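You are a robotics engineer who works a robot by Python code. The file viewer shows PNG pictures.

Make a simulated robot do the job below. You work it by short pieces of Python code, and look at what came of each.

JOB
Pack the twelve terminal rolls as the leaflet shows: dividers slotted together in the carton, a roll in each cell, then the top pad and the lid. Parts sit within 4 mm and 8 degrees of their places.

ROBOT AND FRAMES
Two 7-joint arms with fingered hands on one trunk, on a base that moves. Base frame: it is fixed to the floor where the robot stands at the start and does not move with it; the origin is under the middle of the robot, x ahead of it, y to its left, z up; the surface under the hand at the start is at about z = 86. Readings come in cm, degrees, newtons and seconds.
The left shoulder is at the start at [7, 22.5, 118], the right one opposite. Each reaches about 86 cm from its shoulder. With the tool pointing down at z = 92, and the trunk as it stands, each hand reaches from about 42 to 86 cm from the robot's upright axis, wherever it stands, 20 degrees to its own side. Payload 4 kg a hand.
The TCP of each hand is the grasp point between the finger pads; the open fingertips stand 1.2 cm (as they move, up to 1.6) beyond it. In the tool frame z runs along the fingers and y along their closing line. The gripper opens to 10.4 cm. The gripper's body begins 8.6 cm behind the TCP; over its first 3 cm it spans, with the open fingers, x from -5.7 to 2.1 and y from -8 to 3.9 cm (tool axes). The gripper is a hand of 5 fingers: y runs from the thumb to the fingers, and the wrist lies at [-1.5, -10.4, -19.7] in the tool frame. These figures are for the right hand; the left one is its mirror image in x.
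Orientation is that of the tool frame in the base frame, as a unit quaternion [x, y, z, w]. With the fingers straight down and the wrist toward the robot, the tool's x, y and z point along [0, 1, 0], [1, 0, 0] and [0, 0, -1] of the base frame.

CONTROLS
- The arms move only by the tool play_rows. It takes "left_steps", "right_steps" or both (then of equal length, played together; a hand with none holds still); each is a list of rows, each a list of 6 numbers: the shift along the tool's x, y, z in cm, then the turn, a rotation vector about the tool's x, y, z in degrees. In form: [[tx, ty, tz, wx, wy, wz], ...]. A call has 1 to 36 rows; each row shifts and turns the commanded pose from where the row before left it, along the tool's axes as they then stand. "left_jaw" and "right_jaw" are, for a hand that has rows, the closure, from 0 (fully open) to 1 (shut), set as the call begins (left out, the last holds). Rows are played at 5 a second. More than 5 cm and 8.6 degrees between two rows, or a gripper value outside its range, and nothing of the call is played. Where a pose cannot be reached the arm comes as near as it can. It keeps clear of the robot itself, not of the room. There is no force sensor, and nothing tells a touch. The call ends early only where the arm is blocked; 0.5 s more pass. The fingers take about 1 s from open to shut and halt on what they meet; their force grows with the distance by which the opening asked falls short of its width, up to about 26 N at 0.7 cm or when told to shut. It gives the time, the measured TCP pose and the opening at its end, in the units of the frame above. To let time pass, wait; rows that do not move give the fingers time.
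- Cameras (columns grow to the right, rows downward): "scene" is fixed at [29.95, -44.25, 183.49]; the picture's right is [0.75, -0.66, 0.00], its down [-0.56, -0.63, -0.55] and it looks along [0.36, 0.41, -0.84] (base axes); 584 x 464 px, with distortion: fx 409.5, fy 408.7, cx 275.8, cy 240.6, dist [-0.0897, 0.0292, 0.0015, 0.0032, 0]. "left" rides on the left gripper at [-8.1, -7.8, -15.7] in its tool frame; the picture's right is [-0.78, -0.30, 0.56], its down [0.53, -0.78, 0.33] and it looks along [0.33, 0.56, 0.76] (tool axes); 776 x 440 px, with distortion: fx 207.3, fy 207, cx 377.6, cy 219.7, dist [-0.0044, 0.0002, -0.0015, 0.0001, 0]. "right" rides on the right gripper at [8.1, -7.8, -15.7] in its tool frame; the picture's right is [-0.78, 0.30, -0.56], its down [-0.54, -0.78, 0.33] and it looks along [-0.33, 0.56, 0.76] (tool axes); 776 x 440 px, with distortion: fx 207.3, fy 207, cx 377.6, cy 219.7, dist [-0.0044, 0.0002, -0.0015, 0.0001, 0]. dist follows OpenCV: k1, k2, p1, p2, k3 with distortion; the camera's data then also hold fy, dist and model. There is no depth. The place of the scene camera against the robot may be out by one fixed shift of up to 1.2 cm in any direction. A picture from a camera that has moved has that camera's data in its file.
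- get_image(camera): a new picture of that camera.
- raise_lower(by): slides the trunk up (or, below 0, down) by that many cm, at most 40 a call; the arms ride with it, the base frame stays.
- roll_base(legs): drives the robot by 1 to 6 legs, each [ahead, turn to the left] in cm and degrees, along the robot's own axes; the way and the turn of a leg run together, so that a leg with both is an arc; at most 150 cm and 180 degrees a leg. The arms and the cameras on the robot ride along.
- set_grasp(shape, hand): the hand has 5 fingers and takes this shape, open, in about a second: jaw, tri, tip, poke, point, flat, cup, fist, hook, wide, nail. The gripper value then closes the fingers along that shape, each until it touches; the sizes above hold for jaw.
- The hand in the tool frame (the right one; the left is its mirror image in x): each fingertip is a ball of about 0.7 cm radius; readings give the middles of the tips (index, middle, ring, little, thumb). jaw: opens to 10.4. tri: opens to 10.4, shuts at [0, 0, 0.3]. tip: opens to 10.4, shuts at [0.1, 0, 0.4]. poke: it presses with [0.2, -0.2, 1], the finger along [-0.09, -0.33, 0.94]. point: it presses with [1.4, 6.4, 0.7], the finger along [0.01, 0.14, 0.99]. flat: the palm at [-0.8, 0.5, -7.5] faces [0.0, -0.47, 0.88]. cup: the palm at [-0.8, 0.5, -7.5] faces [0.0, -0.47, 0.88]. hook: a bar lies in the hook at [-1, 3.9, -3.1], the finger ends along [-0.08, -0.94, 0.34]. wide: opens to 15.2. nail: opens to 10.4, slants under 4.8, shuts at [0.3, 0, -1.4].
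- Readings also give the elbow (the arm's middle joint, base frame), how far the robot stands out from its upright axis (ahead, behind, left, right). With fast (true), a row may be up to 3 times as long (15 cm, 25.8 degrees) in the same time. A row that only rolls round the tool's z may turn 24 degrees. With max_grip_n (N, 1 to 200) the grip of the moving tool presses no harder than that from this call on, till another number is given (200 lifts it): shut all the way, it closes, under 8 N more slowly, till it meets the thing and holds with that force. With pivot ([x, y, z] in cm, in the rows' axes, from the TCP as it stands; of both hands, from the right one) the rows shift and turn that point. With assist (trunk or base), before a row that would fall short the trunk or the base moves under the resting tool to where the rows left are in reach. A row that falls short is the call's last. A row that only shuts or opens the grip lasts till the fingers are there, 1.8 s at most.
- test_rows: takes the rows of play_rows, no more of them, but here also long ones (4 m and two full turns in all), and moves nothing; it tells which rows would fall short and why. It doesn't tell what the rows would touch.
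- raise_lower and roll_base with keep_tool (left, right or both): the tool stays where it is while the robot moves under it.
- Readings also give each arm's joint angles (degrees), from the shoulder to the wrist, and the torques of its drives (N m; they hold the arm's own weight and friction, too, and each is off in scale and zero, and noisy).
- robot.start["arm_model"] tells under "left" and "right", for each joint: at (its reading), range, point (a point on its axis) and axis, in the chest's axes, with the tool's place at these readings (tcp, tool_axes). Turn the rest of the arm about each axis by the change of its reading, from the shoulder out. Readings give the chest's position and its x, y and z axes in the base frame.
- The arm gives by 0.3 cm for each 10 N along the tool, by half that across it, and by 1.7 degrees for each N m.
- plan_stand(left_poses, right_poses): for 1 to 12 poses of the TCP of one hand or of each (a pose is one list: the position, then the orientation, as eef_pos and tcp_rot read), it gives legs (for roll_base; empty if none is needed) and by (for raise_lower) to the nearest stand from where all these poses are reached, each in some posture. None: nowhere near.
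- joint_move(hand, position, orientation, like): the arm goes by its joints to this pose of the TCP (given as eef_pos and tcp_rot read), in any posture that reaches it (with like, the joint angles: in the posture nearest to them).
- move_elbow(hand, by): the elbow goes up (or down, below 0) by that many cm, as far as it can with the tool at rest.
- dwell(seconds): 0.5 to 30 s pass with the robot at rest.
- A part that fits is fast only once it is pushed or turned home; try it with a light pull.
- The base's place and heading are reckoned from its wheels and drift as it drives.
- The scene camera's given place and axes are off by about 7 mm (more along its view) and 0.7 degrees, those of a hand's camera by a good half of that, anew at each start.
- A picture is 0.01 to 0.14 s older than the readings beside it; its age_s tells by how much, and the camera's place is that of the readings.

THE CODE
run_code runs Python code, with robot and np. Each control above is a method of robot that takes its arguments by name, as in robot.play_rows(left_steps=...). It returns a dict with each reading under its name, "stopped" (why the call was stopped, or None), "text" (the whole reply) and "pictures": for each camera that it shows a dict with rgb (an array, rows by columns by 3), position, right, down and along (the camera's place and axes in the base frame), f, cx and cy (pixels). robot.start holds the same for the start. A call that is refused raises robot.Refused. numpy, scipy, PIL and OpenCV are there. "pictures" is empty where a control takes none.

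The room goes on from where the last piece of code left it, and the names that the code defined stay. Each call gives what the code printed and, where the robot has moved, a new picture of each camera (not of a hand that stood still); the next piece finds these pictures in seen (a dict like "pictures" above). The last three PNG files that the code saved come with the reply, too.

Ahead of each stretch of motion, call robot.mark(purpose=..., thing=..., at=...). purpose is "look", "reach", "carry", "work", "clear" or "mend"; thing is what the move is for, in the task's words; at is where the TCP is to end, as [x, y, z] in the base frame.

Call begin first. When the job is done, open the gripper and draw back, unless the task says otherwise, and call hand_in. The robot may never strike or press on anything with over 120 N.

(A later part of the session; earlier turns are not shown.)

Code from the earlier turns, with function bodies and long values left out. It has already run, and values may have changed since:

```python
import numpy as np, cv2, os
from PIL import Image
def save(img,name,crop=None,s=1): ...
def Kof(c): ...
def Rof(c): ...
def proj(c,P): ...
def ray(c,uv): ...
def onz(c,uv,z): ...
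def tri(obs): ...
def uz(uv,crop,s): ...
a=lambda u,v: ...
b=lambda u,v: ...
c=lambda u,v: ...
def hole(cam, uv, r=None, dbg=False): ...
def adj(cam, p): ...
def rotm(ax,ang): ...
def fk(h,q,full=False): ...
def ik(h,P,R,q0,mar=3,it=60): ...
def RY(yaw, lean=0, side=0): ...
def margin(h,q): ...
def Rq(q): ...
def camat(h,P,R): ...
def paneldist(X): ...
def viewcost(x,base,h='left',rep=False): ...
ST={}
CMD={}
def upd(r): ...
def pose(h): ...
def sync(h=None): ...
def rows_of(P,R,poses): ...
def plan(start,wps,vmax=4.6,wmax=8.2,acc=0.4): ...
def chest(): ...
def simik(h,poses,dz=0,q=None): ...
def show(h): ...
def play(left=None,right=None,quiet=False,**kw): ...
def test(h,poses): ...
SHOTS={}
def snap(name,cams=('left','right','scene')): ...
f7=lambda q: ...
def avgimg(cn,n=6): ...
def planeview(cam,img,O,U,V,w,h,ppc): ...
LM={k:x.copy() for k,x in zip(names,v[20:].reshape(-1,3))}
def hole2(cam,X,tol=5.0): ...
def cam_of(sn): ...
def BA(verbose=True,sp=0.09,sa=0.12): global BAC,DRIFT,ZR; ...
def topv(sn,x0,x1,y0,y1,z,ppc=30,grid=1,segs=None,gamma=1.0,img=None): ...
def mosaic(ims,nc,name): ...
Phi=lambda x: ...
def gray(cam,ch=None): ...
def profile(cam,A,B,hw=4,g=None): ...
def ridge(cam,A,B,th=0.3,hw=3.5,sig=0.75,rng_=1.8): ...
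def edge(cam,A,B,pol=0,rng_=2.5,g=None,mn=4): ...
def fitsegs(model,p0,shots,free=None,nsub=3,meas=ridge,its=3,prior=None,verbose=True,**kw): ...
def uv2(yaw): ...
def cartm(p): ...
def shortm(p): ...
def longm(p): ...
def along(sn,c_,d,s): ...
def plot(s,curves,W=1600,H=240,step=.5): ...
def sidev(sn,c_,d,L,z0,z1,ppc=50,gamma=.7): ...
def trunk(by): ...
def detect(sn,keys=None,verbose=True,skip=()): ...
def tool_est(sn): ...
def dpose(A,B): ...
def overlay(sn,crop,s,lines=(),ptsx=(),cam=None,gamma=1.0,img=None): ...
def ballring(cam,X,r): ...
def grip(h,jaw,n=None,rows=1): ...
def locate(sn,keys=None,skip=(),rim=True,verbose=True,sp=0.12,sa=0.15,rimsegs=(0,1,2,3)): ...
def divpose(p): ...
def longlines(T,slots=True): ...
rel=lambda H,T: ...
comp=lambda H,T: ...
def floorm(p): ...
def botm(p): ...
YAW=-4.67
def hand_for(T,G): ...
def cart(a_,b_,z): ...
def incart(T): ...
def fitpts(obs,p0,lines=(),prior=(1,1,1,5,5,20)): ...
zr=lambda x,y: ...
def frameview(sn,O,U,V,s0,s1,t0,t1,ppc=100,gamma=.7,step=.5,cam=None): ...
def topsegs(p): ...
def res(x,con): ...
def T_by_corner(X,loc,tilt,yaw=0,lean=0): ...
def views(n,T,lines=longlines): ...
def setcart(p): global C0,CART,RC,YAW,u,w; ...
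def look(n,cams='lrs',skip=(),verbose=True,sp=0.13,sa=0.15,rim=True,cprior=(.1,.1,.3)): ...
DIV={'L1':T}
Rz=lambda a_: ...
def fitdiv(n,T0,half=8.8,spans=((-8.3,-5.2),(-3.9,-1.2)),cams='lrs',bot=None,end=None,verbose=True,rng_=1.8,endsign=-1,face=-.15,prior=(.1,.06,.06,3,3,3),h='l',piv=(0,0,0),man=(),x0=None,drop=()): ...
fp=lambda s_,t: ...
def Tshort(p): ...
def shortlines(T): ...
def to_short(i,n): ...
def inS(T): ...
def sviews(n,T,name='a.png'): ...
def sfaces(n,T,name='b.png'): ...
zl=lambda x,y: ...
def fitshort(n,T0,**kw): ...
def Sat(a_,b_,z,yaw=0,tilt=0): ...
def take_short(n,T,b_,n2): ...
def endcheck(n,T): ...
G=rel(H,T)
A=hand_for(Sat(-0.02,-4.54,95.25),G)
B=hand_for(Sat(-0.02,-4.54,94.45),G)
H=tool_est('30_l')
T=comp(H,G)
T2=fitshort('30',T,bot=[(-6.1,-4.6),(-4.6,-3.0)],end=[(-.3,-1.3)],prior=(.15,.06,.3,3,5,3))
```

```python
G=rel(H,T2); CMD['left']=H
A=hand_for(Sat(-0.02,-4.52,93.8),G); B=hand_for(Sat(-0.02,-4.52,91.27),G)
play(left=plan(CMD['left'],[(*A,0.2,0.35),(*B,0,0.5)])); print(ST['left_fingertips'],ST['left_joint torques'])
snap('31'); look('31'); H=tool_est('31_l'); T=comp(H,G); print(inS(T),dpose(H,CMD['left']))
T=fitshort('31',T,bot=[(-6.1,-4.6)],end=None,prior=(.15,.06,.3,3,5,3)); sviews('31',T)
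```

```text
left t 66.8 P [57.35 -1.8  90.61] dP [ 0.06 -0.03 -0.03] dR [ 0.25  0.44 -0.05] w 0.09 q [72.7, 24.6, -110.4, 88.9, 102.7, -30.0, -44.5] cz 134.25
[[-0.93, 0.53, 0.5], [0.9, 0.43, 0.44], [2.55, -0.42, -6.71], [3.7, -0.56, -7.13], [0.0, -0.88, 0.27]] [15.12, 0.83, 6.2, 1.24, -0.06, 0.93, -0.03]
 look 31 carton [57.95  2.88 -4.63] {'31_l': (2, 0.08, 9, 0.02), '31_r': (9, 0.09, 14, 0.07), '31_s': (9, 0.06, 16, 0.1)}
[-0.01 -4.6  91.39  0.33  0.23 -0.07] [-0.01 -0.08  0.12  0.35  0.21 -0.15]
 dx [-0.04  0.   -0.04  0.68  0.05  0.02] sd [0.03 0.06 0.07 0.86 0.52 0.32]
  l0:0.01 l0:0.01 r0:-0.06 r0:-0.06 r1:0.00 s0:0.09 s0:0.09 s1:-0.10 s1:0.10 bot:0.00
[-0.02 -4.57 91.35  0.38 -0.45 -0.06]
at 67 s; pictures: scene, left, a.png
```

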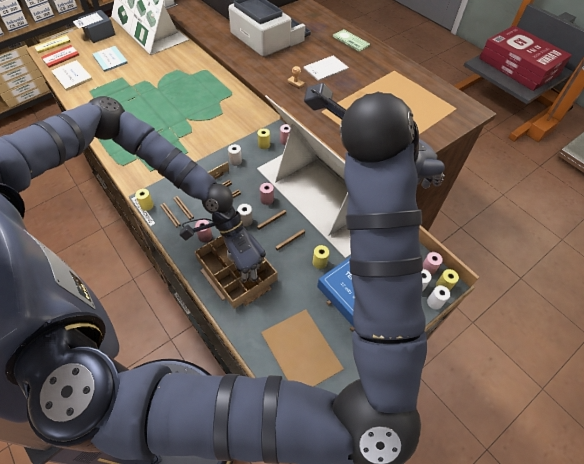

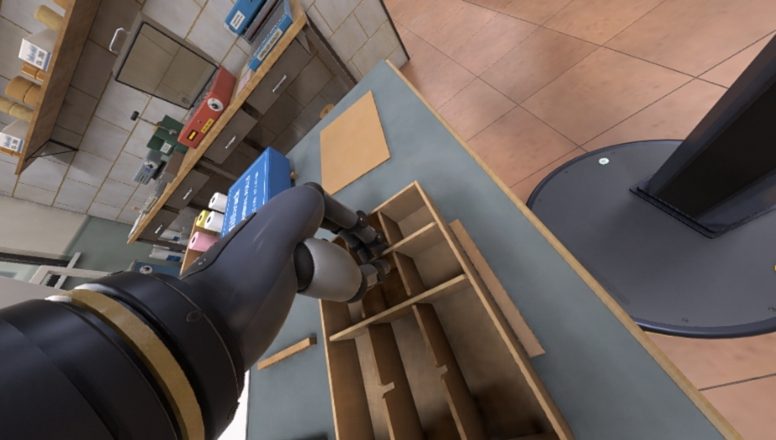

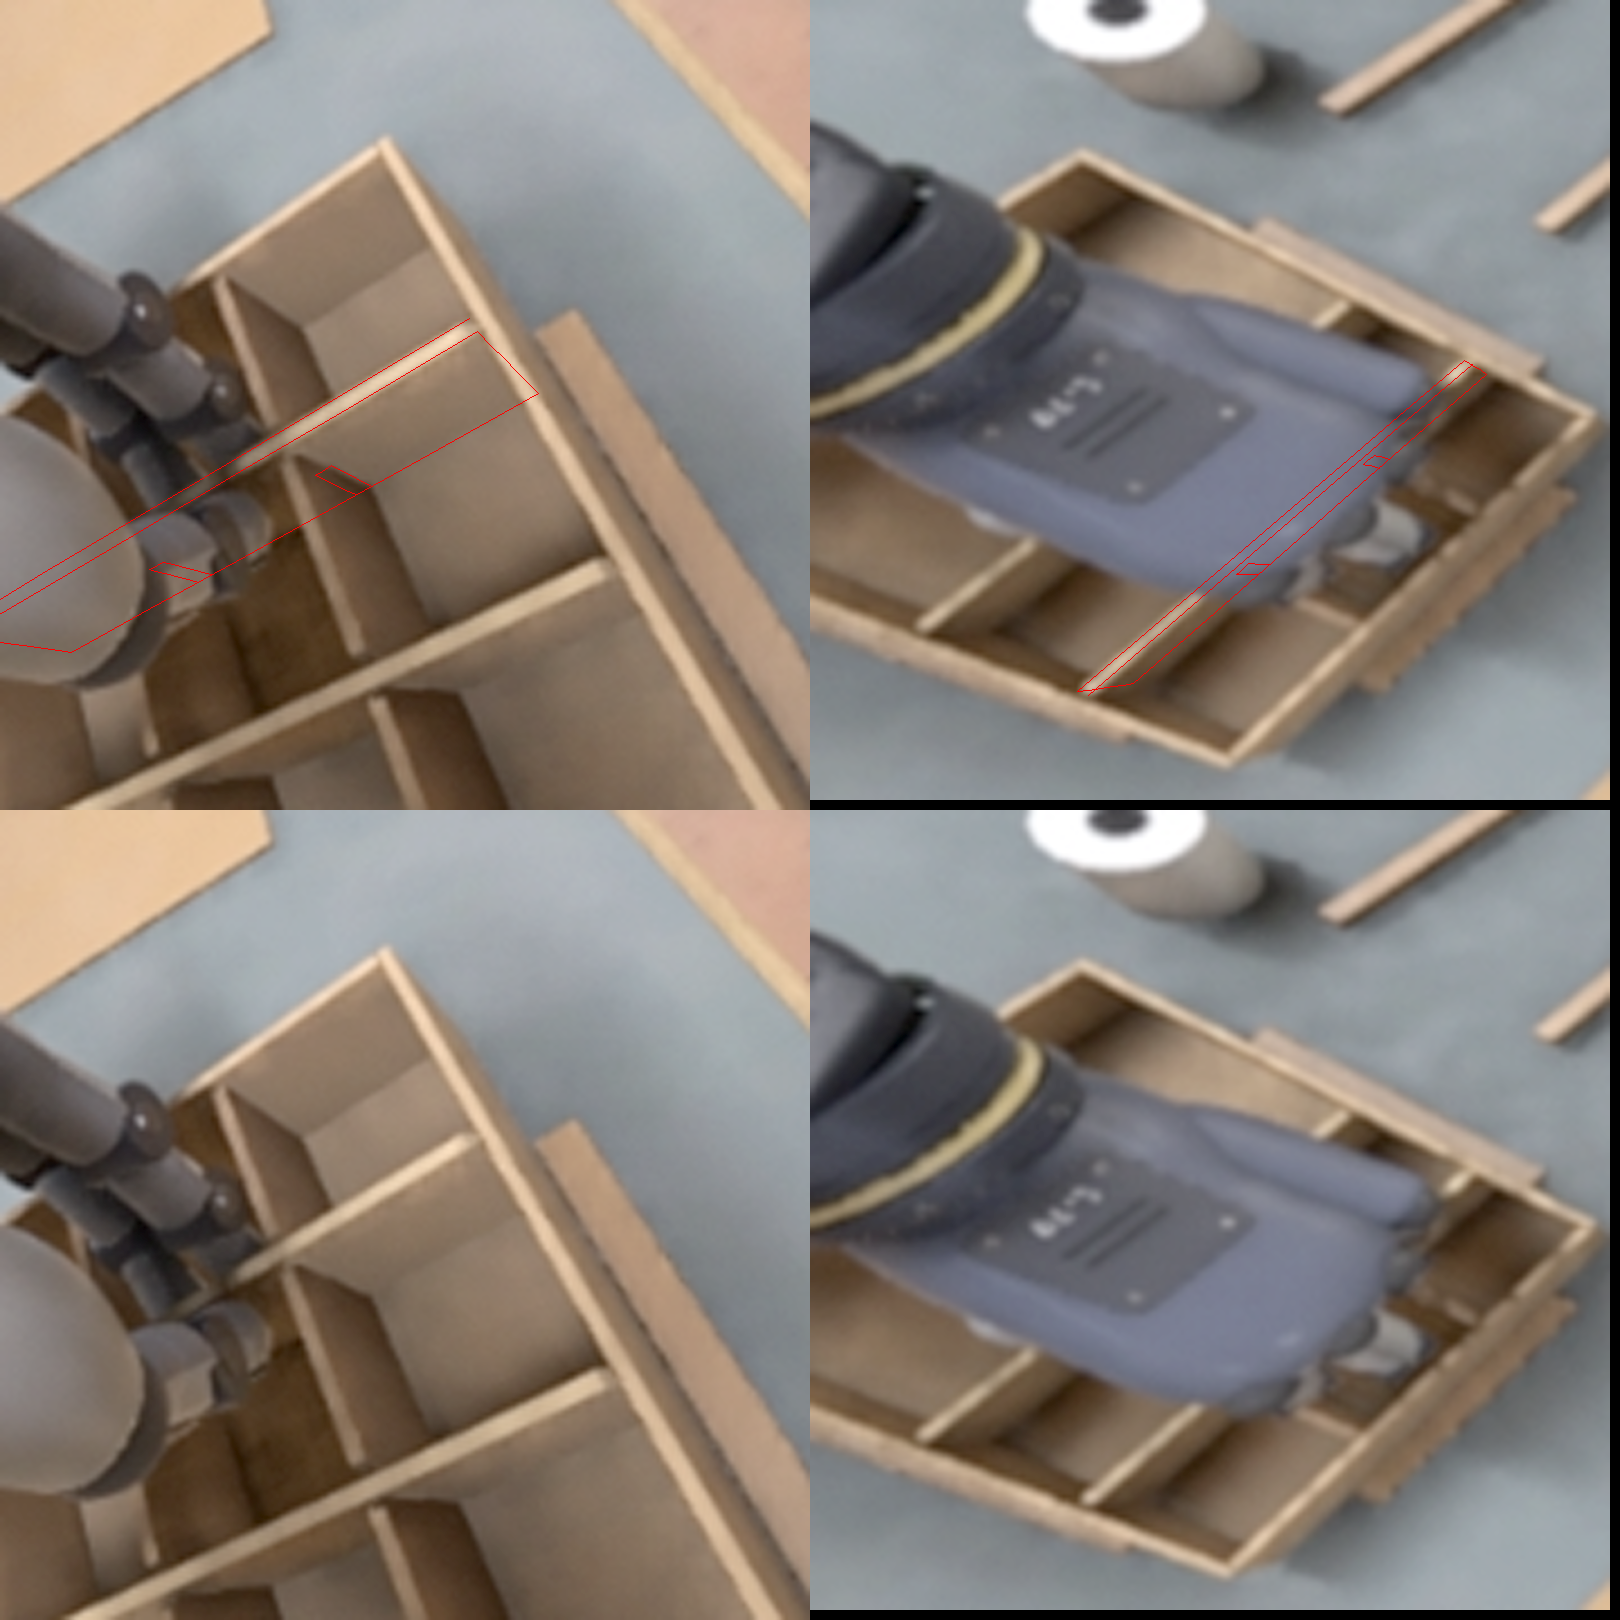

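```python
DIV['S1']=T
robot.mark(purpose='clear',thing='short divider',at=[float(x) for x in CMD['left'][0]+[0,0,6]])
grip('left',0.86)
H,T=to_short(2,'32')
off=rel(H,T)[0]
assert abs(off[0])<0.4 and abs(off[1])<0.3
def take_short(n,T,b_,n2):
    grip('left',1.0,7)
    snap(n,('left',)); look(n,cams='l',cprior=(.005,.005,.01)); H=tool_est(n+'_l'); G=rel(H,T); print(G[0])
    CMD['left']=H; P,R=H
    G1=(G[0]+[0,-.15,0],G[1]@rotm([0,1,0],np.radians(2)))
    A=hand_for(Sat(-0.05,b_,95.65),G1)
    robot.mark(purpose='carry',thing='short divider',at=[float(x) for x in hand_for(Sat(0,b_,91.25),G)[0]])
    tr=plan(CMD['left'],[(P+[0,0,1.5],R,0,1.0),(P+[0,0,9.3],R,2.5,3.5),(A[0]+[0,0,4.3],A[1],3),(*A,0,1.4)])
    play(left=tr); print(ST['left_fingertips'])
    snap(n2); look(n2); H=tool_est(n2+'_l'); T=comp(H,G1); print(inS(T),dpose(H,CMD['left']))
    return H,G1,T
H,G,T=take_short('33',T,4.52,'34')
T=fitshort('34',comp(H,G),rng_=2.5,end=[(-.3,-1.3)],prior=(.15,.06,.06,1.5,5,5))
sviews('34',T)
Image.fromarray(frameview('34_l',T[0]-T[1][:,0]*.15,T[1][:,1],T[1][:,2],-7.5,2,-5,1,110)).save('b.png')
```

```text
left t 68.2 P [57.43 -1.7  90.48] dP [ 0.14  0.07 -0.16] dR [ 0.25  0.44 -0.05] w 1.48 q [72.6, 24.7, -110.3, 88.8, 102.7, -30.0, -44.6] cz 134.29
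  tips [-0.88, 1.35, 0.29] [0.91, 1.41, 0.38] [0.01, -1.49, 0.3]
left t 71.9 P [72.58 33.6  90.25] dP [ 0.25 -0.07 -0.12] dR [ 0.25  0.45 -0.2 ] w 1.62 q [66.8, 29.2, -93.2, 19.7, 133.0, -79.8, -116.1] cz 134.23
 look 32 carton [57.96  2.87 -4.67] {'32_l': (3, 0.12, 15, 0.06), '32_r': (9, 0.13, 16, 0.08), '32_s': (10, 0.05, 20, 0.05)}
[ 0.02 -0.07  0.11  0.24  0.27 -0.31]
[-0.03 -0.07 -0.49]
L1 [ 2.29 -0.16 91.27 -0.13  0.21 -0.12]
L2 [-2.25 -0.05 91.26  0.04 -0.21 -0.03]
left t 73.0 P [72.6  33.59 90.3 ] dP [ 0.27 -0.08 -0.07] dR [ 0.47  0.32 -0.2 ] w 0.0 q [66.9, 29.3, -93.3, 20.0, 133.0, -79.7, -115.9] cz 134.23
  tips [-0.92, 0.48, 0.39] [0.9, 0.6, 0.38] [-0.03, -0.87, 0.34]
 look 33 carton [57.97  2.87 -4.67] {'33_l': (3, 0.11, 15, 0.06)}
[-0.04 -0.07 -0.42]
left t 76.1 P [58.42  7.19 95.  ] dP [ 0.12  0.05 -0.23] dR [-0.27 -0.09  0.26] w 0.0 q [75.6, 39.6, -106.0, 96.3, 109.4, -37.9, -55.4] cz 134.22
[[-0.92, 0.48, 0.39], [0.85, 0.54, 0.34], [2.48, -0.52, -6.57], [3.67, -0.59, -7.08], [-0.03, -0.87, 0.34]]
 look 34 carton [57.96  2.88 -4.64] {'34_l': (1, 0.02, 17, 0.05), '34_r': (9, 0.2, 12, 0.08), '34_s': (10, 0.05, 17, 0.05)}
[ 0.05  4.42 95.52 -0.08 -0.28  0.1 ] [ 0.09 -0.1  -0.13 -0.11 -0.27  0.14]
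 dx [ 0.01  0.11  0.02 -0.33  1.01 -0.77] sd [0.02 0.02 0.04 0.51 0.36 0.22]
  l0:0.02 l0:-0.04 r1:0.01 r1:-0.04 s0:0.04 s0:-0.05 s1:1.60 bot:-0.04 bot:0.03 bot:0.01 end:-0.09
[ 0.16  4.39 95.54  0.93  0.05 -0.67]
at 76 s; pictures: scene, left, a.png, b.png
```

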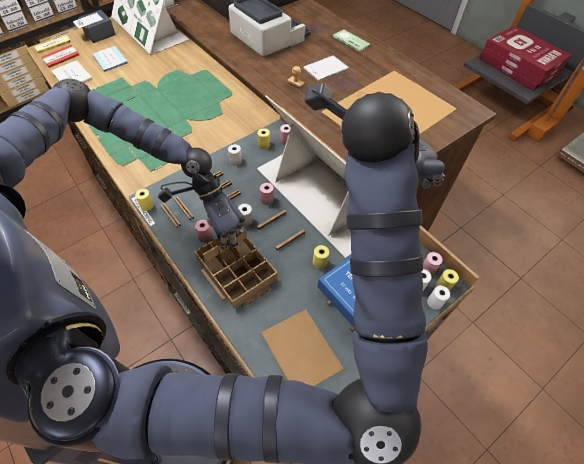

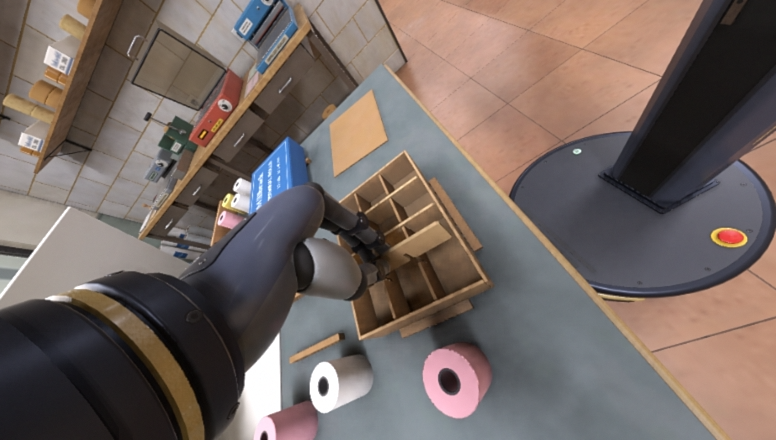

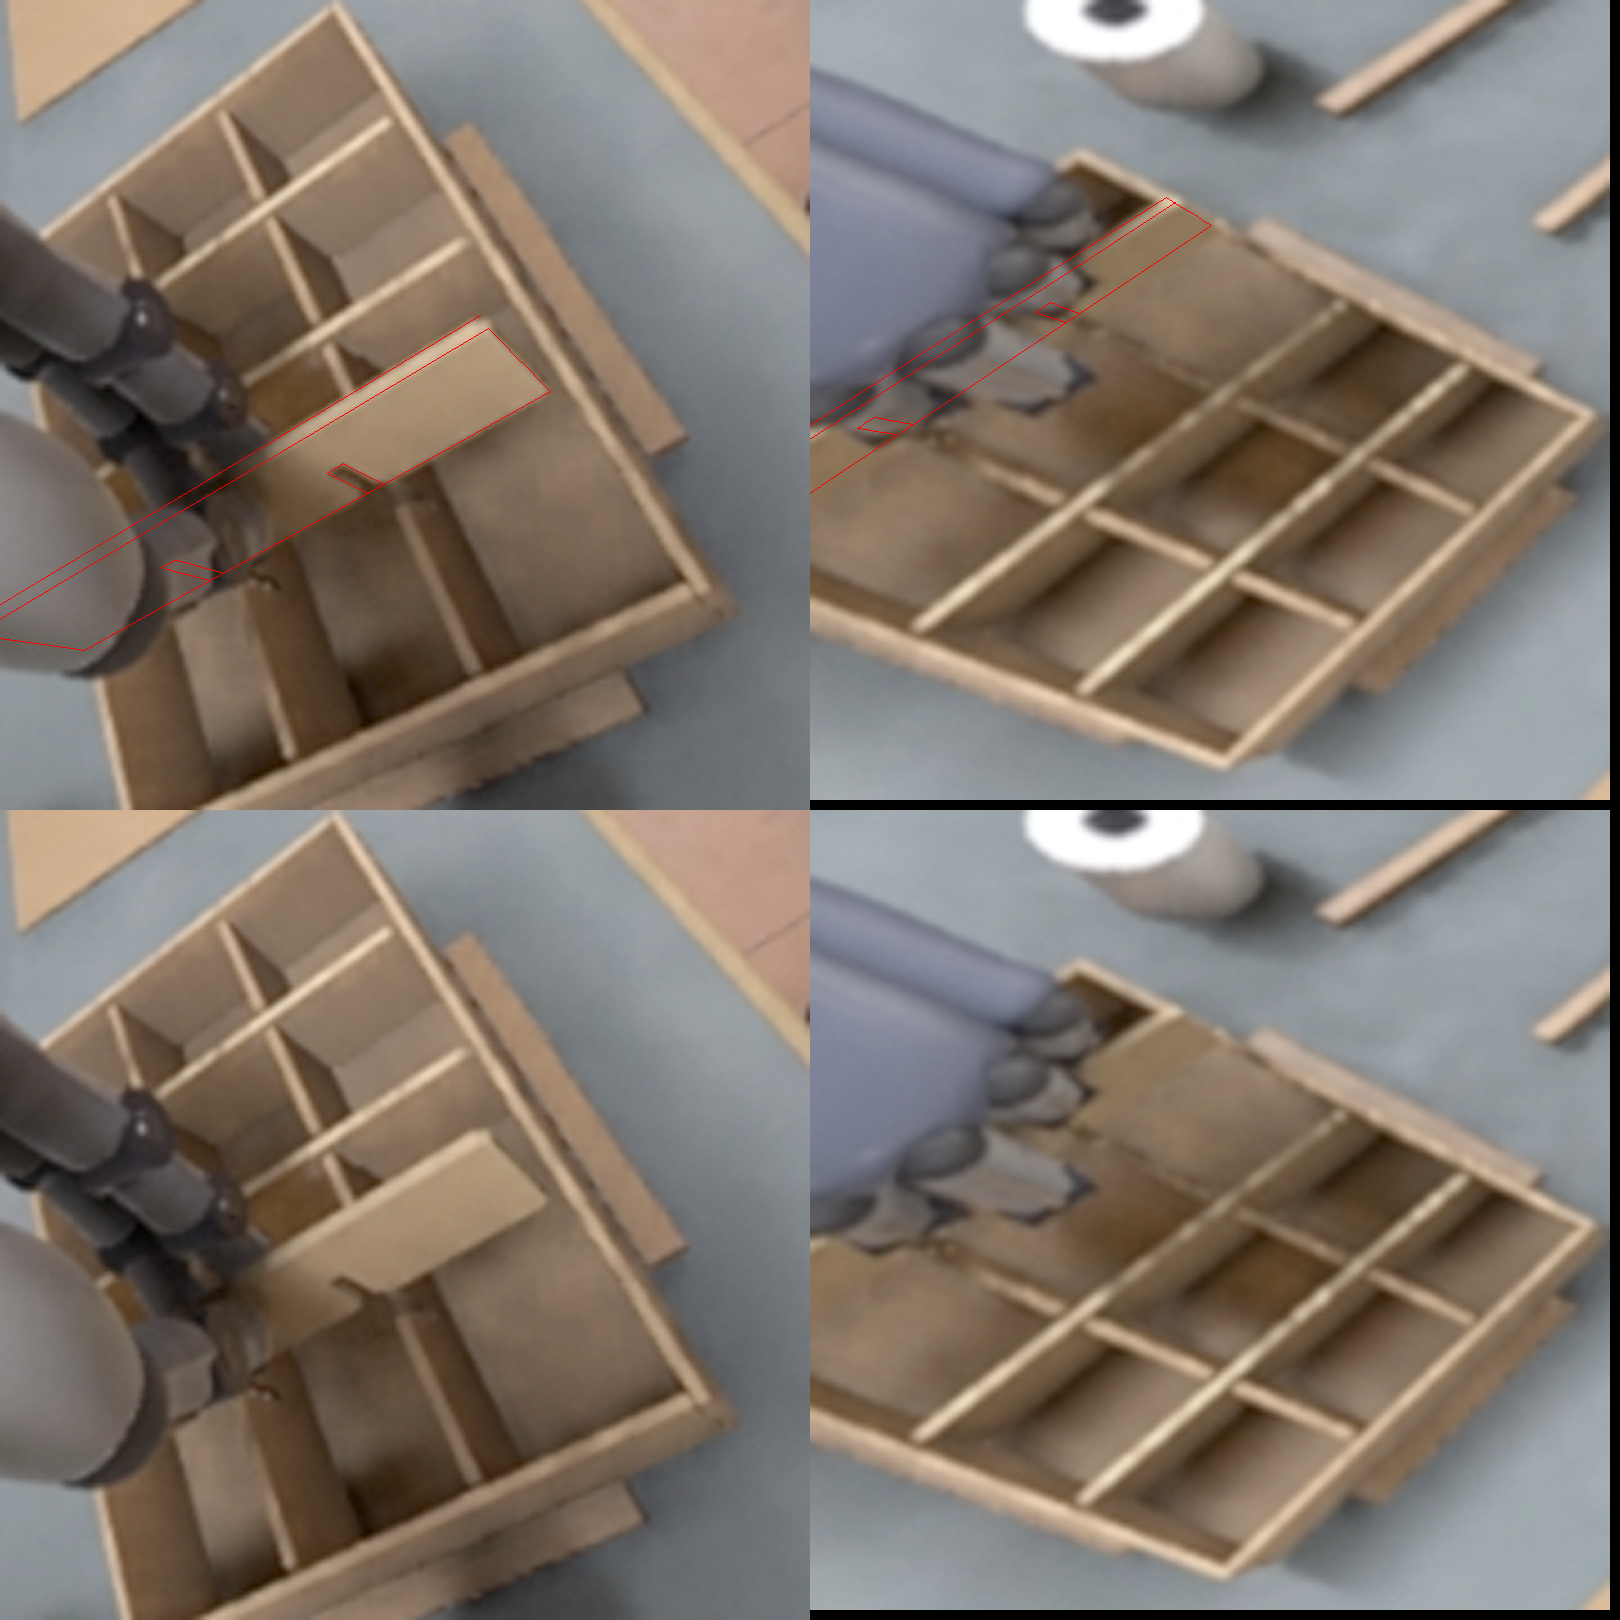

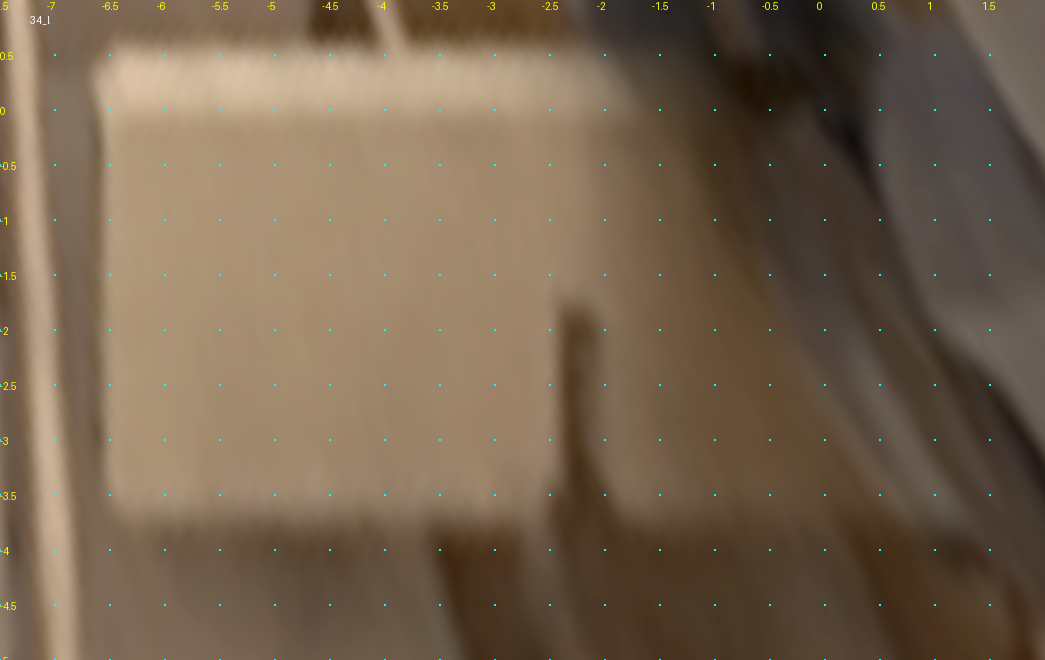

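```python
G=rel(H,T); CMD['left']=H
A=hand_for(Sat(0.0,4.51,95.28),G)
play(left=plan(CMD['left'],[(*A,0,0.4)]))
snap('35'); look('35'); H=tool_est('35_l'); T=comp(H,G); print(inS(T),dpose(H,CMD['left']))
T=fitshort('35',T,end=[(-.3,-1.3)],prior=(.1,.03,.03,1,3,3))
e=inS(T); assert abs(e[0])<0.17 and abs(e[1]-4.51)<0.2
G=rel(H,T); CMD['left']=H
A=hand_for(Sat(0.0,4.51,95.2),G); B=hand_for(Sat(0.0,4.51,94.45),G)
play(left=plan(CMD['left'],[(*A,0.05,0.2),(*B,0,0.28)]))
snap('36'); look('36'); H=tool_est('36_l'); T=comp(H,G); print(inS(T),dpose(H,CMD['left']))
T=fitshort('36',T,bot=[(-6.1,-4.6),(-4.6,-3.0)],end=[(-.3,-1.3)],prior=(.15,.06,.3,3,5,3)); sviews('36',T)
```

```text
left t 76.7 P [58.4   7.12 94.76] dP [ 0.16 -0.05 -0.09] dR [ 0.07  0.08 -0.2 ] w 0.0 q [74.9, 40.1, -105.7, 96.5, 109.6, -37.1, -56.0] cz 134.22
 look 35 carton [57.97  2.89 -4.69] {'35_l': (1, 0.04, 17, 0.04), '35_r': (9, 0.13, 13, 0.1), '35_s': (11, 0.06, 16, 0.05)}
[ 0.07  4.44 95.31  0.2  -0.11 -0.2 ] [ 0.07 -0.06  0.03  0.19 -0.13 -0.25]
 dx [-0.    0.    0.    0.    0.    0.06] sd [0.02 0.02 0.03 0.44 0.36 0.2 ]
  l0:0.05 l0:-0.06 r1:0.01 s0:0.10 s0:-0.11 bot:-0.05 bot:0.03 bot:0.02 end:-0.02
[ 0.07  4.45 95.31  0.21 -0.12 -0.14]
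left t 77.7 P [58.31  7.29 93.81] dP [ 0.07  0.12 -0.21] dR [-0.14  0.32  0.14] w 0.0 q [73.5, 40.0, -105.4, 95.5, 109.8, -36.8, -57.0] cz 134.22
 look 36 carton [57.96  2.89 -4.65] {'36_l': (1, 0.03, 17, 0.05), '36_r': (9, 0.15, 13, 0.1), '36_s': (9, 0.05, 18, 0.05)}
[ 0.    4.56 94.45 -0.04  0.13  0.16] [-0.    0.05 -0.   -0.03  0.13  0.2 ]
 dx [ 0.01  0.    0.01  0.11 -0.04 -0.12] sd [0.03 0.02 0.07 0.77 0.39 0.37]
  l0:0.01 l0:-0.00 r0:-0.03 r1:-0.07 r1:0.04 s0:0.03 s0:0.03 s1:0.04 bot:-0.04 bot:0.03 end:-0.01
[ 0.    4.55 94.46 -0.08  0.02  0.04]
at 78 s; pictures: scene, left, a.png
```

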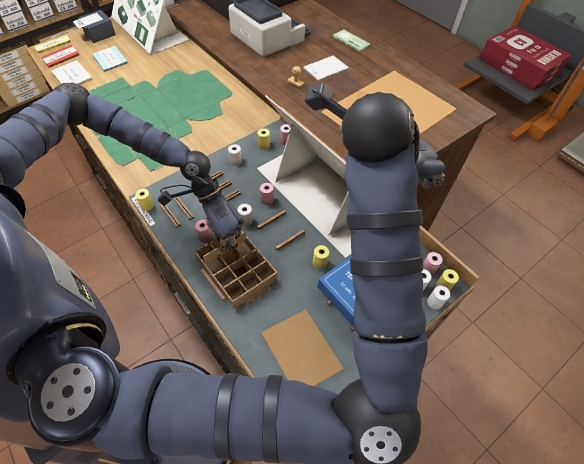

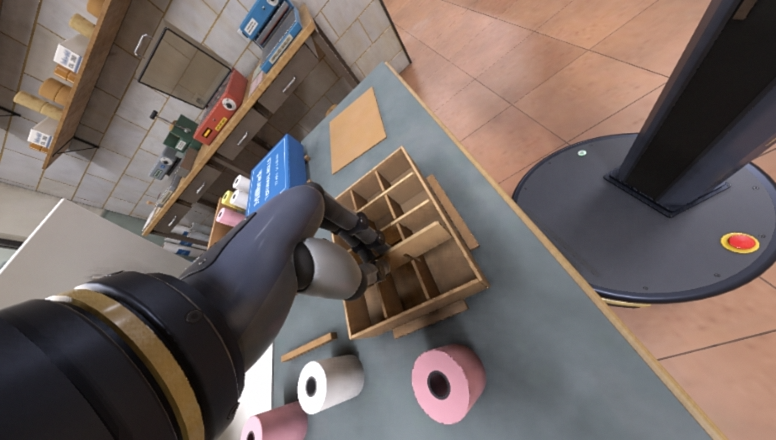

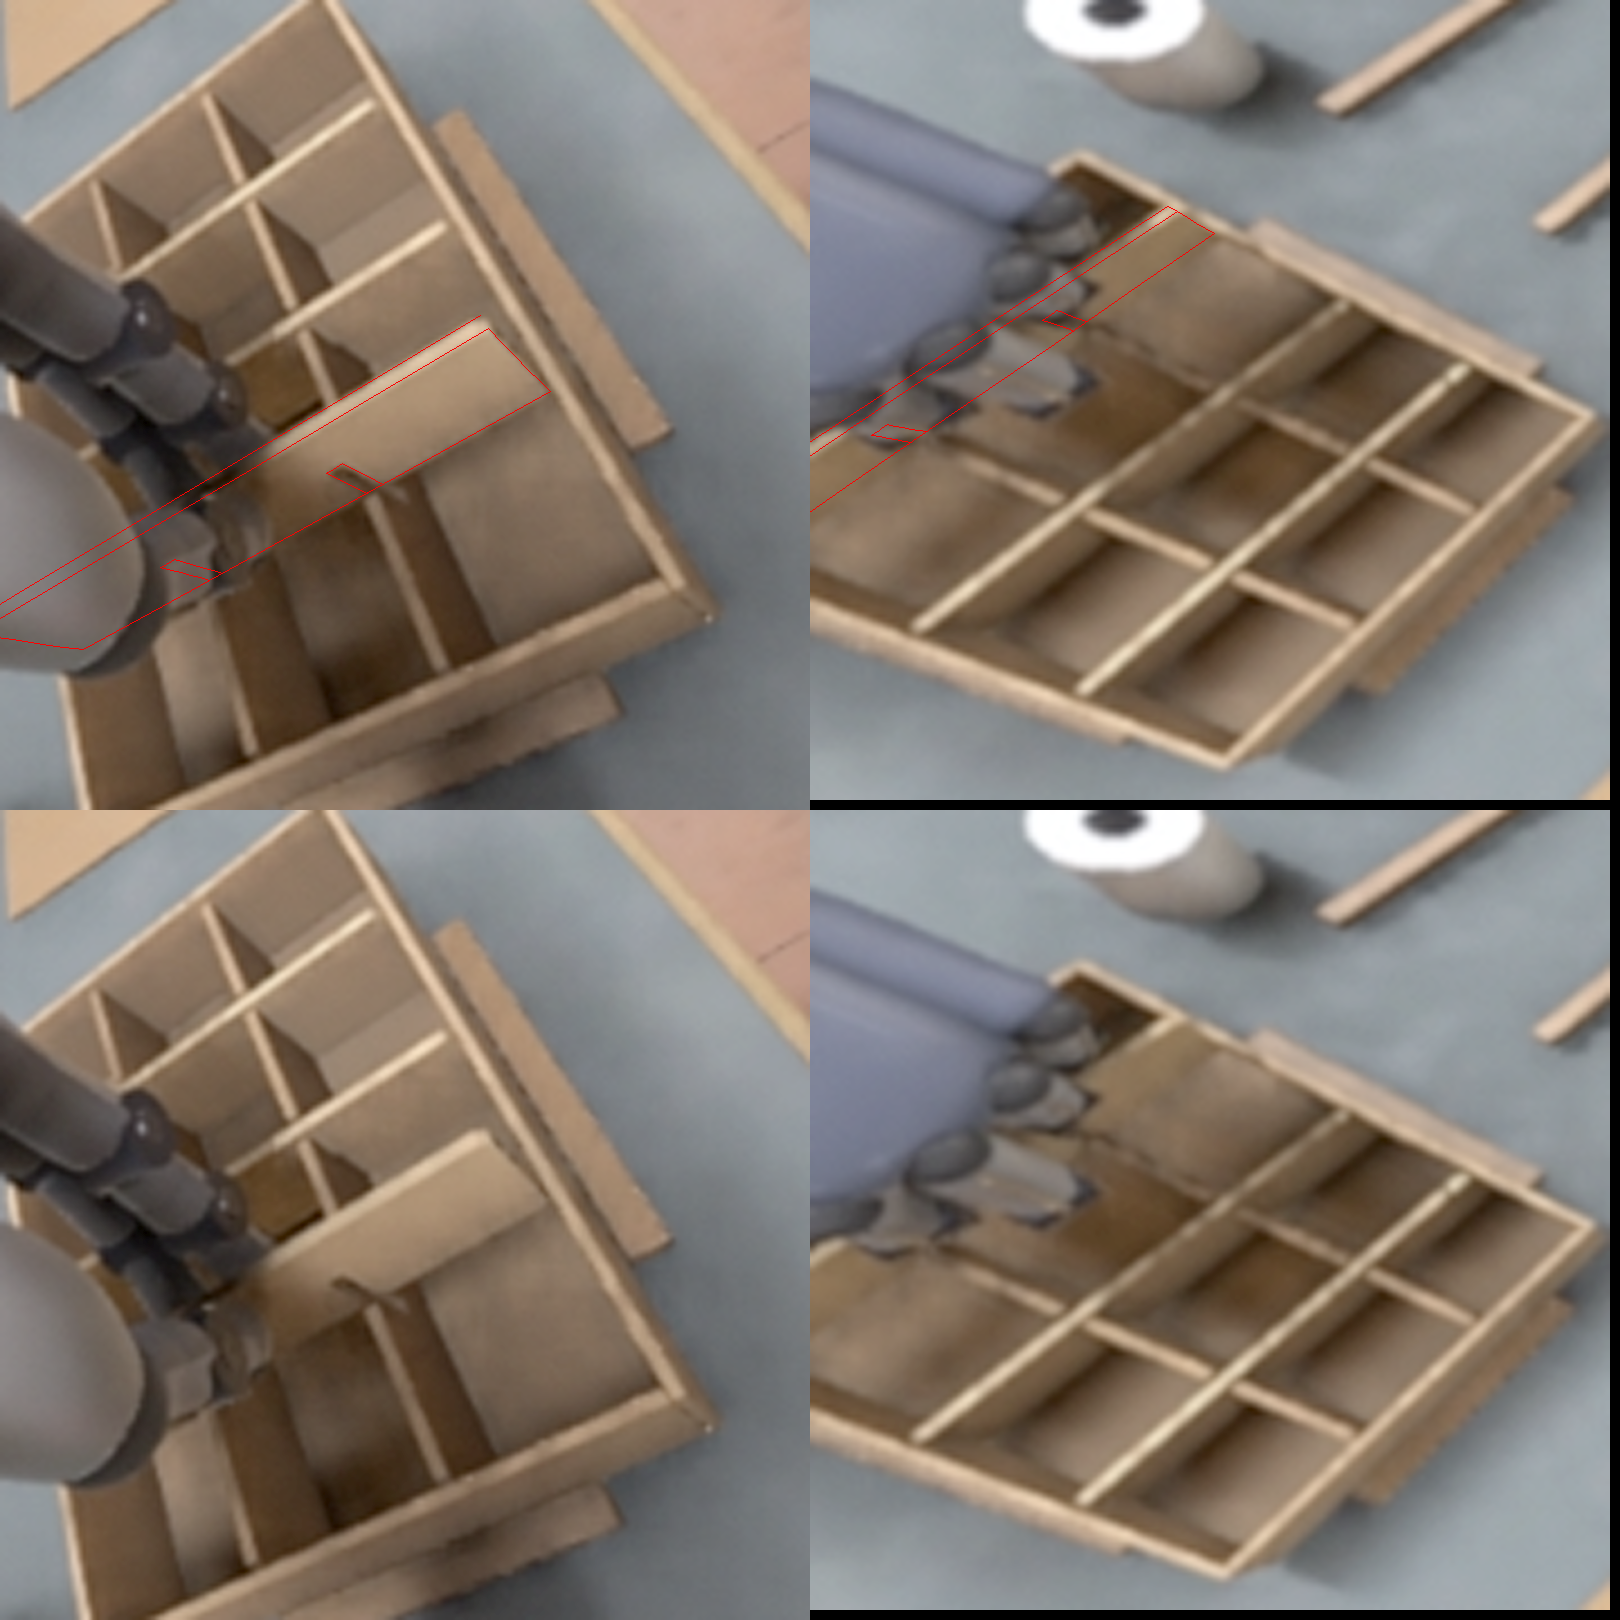

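```python
B=hand_for(Sat(0.0,4.49,91.25),G)
play(left=plan(CMD['left'],[(*B,0,0.55)])); print(ST['left_fingertips'],ST['left_joint torques'])
snap('37'); look('37'); H=tool_est('37_l'); T=comp(H,G); print(inS(T),dpose(H,CMD['left']))
T=fitshort('37',T,bot=[(-6.1,-4.6)],end=None,prior=(.15,.06,.3,3,5,3)); sviews('37',T)
assert T[0][2]<91.5
DIV['S2']=T
robot.mark(purpose='clear',thing='short divider',at=[float(x) for x in CMD['left'][0]+[0,0,6]])
grip('left',0.86)
```

```text
left t 79.4 P [58.28  7.28 90.72] dP [ 0.05  0.13 -0.1 ] dR [-0.15  0.32  0.11] w 0.0 q [69.1, 38.4, -104.6, 91.4, 109.7, -35.6, -60.6] cz 134.22
[[-0.92, 0.48, 0.39], [0.85, 0.54, 0.34], [2.48, -0.52, -6.57], [3.67, -0.59, -7.08], [-0.03, -0.87, 0.34]] [13.41, 1.14, 6.4, 1.53, 0.4, 0.61, 0.0]
 look 37 carton [57.97  2.87 -4.62] {'37_l': (1, 0.02, 17, 0.05), '37_r': (9, 0.12, 13, 0.05), '37_s': (10, 0.1, 18, 0.09)}
[-0.    4.55 91.28 -0.03  0.12  0.13] [ 0.01  0.05  0.03 -0.02  0.12  0.16]
 dx [ 0.02 -0.    0.01  0.44 -0.02 -0.22] sd [0.04 0.06 0.07 0.87 0.52 0.4 ]
  l0:-0.03 l0:0.05 r0:-0.05 r0:-0.06 r1:-0.13 r1:0.02 s0:0.10 s0:0.10 s1:0.57 s1:-0.03 bot:-0.00
[-0.01  4.53 91.28 -0.04 -0.32 -0.09]
left t 80.9 P [58.29  7.28 90.71] dP [ 0.06  0.13 -0.11] dR [-0.15  0.32  0.11] w 1.42 q [69.1, 38.4, -104.6, 91.4, 109.7, -35.6, -60.6] cz 134.22
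  tips [-0.83, 1.35, 0.39] [0.78, 1.4, 0.43] [0.03, -1.51, 0.32]
at 81 s; pictures: scene, left, a.png
```

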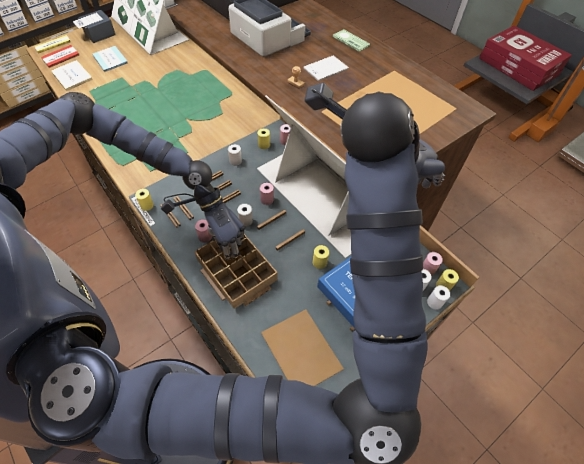

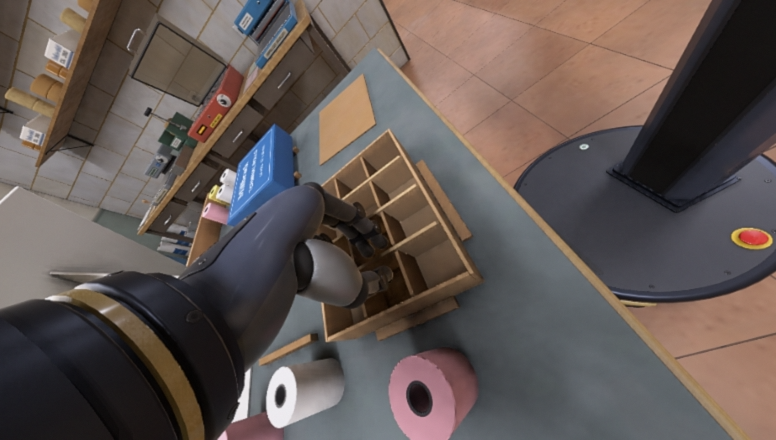

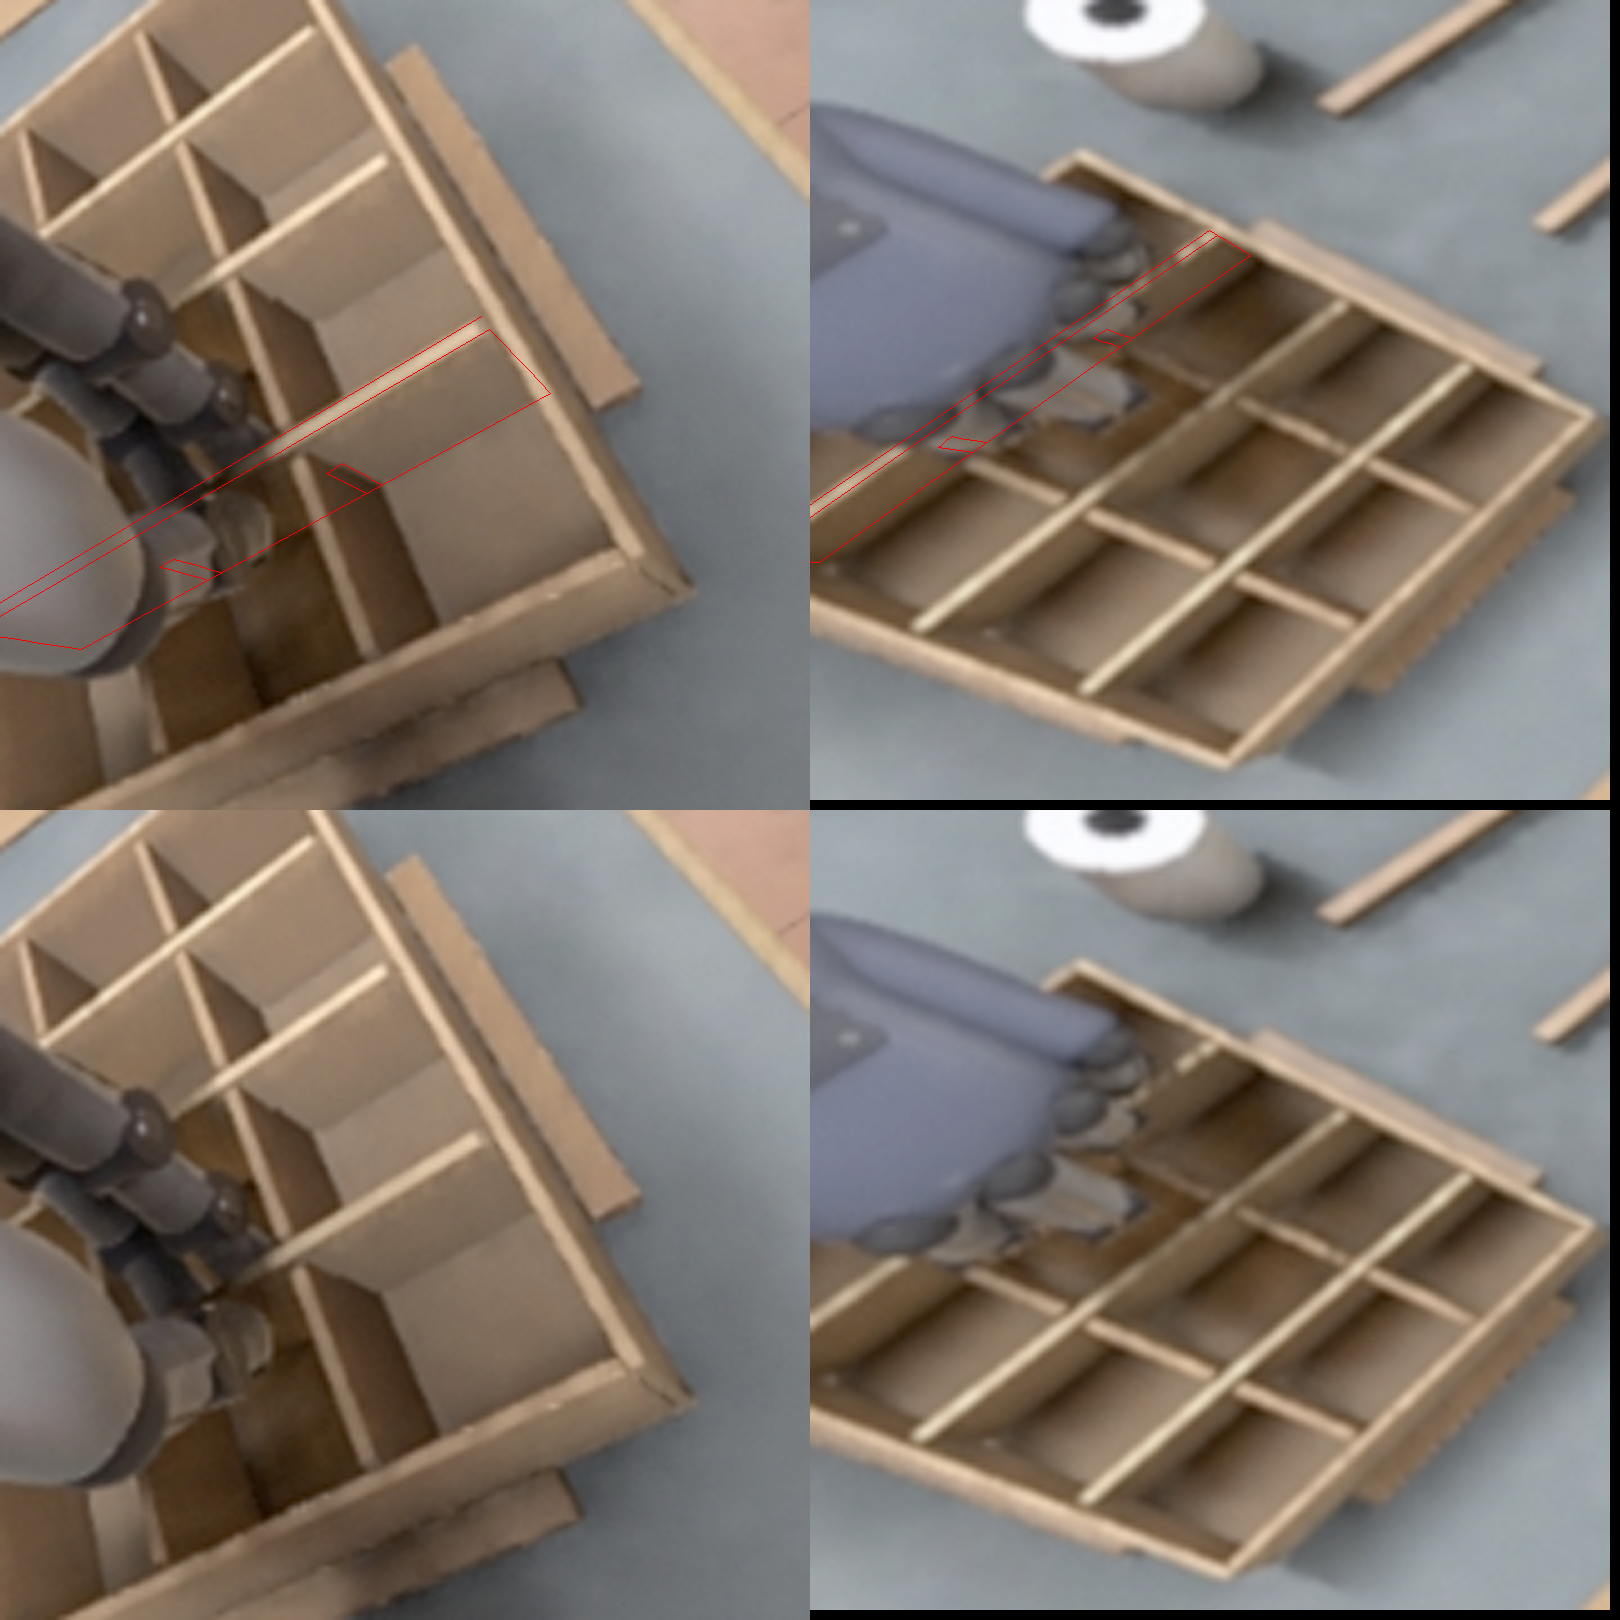

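```python
P,R=CMD['left']; Rg=RY(YAW-45); Pg=LM['white1']+[0,0,-0.35]
robot.mark(purpose='reach',thing='white roll',at=[float(x) for x in Pg])
tr=plan(CMD['left'],[(P+[0,0,2.6],R,0,1.3),(P+[0,0,7.5],R,3,3.5),(Pg+[0,0,5.5],Rg)])
play(left=tr,left_jaw=0.86)
r=upd(robot.set_grasp(shape='tip',hand='left')); print(ST['left_fingertips'],ST['left_gripper_width'])
snap('38'); look('38'); H=tool_est('38_l'); print(dpose(H,CMD['left']))
def gridm(p):
    o=[]
    for a_,t in[(p[0],p[1]),(p[2],p[3])]:
        for b0 in(-6.8,-2.27,2.27,6.8): o.append((cart(a_+t*(b0-1.6)/9,b0-1.6,p[10]),cart(a_+t*(b0+1.6)/9,b0+1.6,p[10])))
    for b_,t in[(p[4],p[5]),(p[6],p[7]),(p[8],p[9])]:
        for a0 in(-4.5,0,4.5): o.append((cart(a0-1.6,b_+t*(a0-1.6)/6.5,p[11]),cart(a0+1.6,b_+t*(a0+1.6)/6.5,p[11])))
    return o
GRID=fitsegs(gridm,[2.27,0,-2.25,0,4.52,0,0,0,-4.53,0,91.26,91.26],['38_l','38_r','38_s'],nsub=1)
save(SHOTS['38_l']['rgb'],'a.png',(270,130,520,380),5); save(SHOTS['38_s']['rgb'],'b.png',(170,140,300,310),7)
```

```text
left t 83.6 P [70.2  13.96 97.81] dP [ 0.01  0.15 -0.19] dR [-0.27  0.39  0.22] w 1.42 q [87.1, 41.7, -115.7, 91.3, 85.7, -25.4, 2.6] cz 134.08
[[-0.18, 5.88, 0.23], [0.85, -0.35, -4.29], [2.45, -0.74, -5.65], [3.59, -0.92, -6.2], [0.01, -5.89, 0.18]] 10.4
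 look 38 carton [57.97  2.89 -4.65] {'38_l': (7, 0.1, 20, 0.05), '38_r': (9, 0.12, 16, 0.06), '38_s': (10, 0.07, 20, 0.05)}
[-0.05  0.11 -0.13 -0.2   0.25  0.05]
p [ 2.3   0.01 -2.25 -0.    4.52  0.02  0.01 -0.04 -4.55 -0.05 91.26 91.22] sd [0.01 0.01 0.01 0.01 0.01 0.02 0.01 0.02 0.01 0.02 0.06 0.01] n 51 med|r| 0.04
at 84 s; pictures: scene, left, a.png, b.png
```

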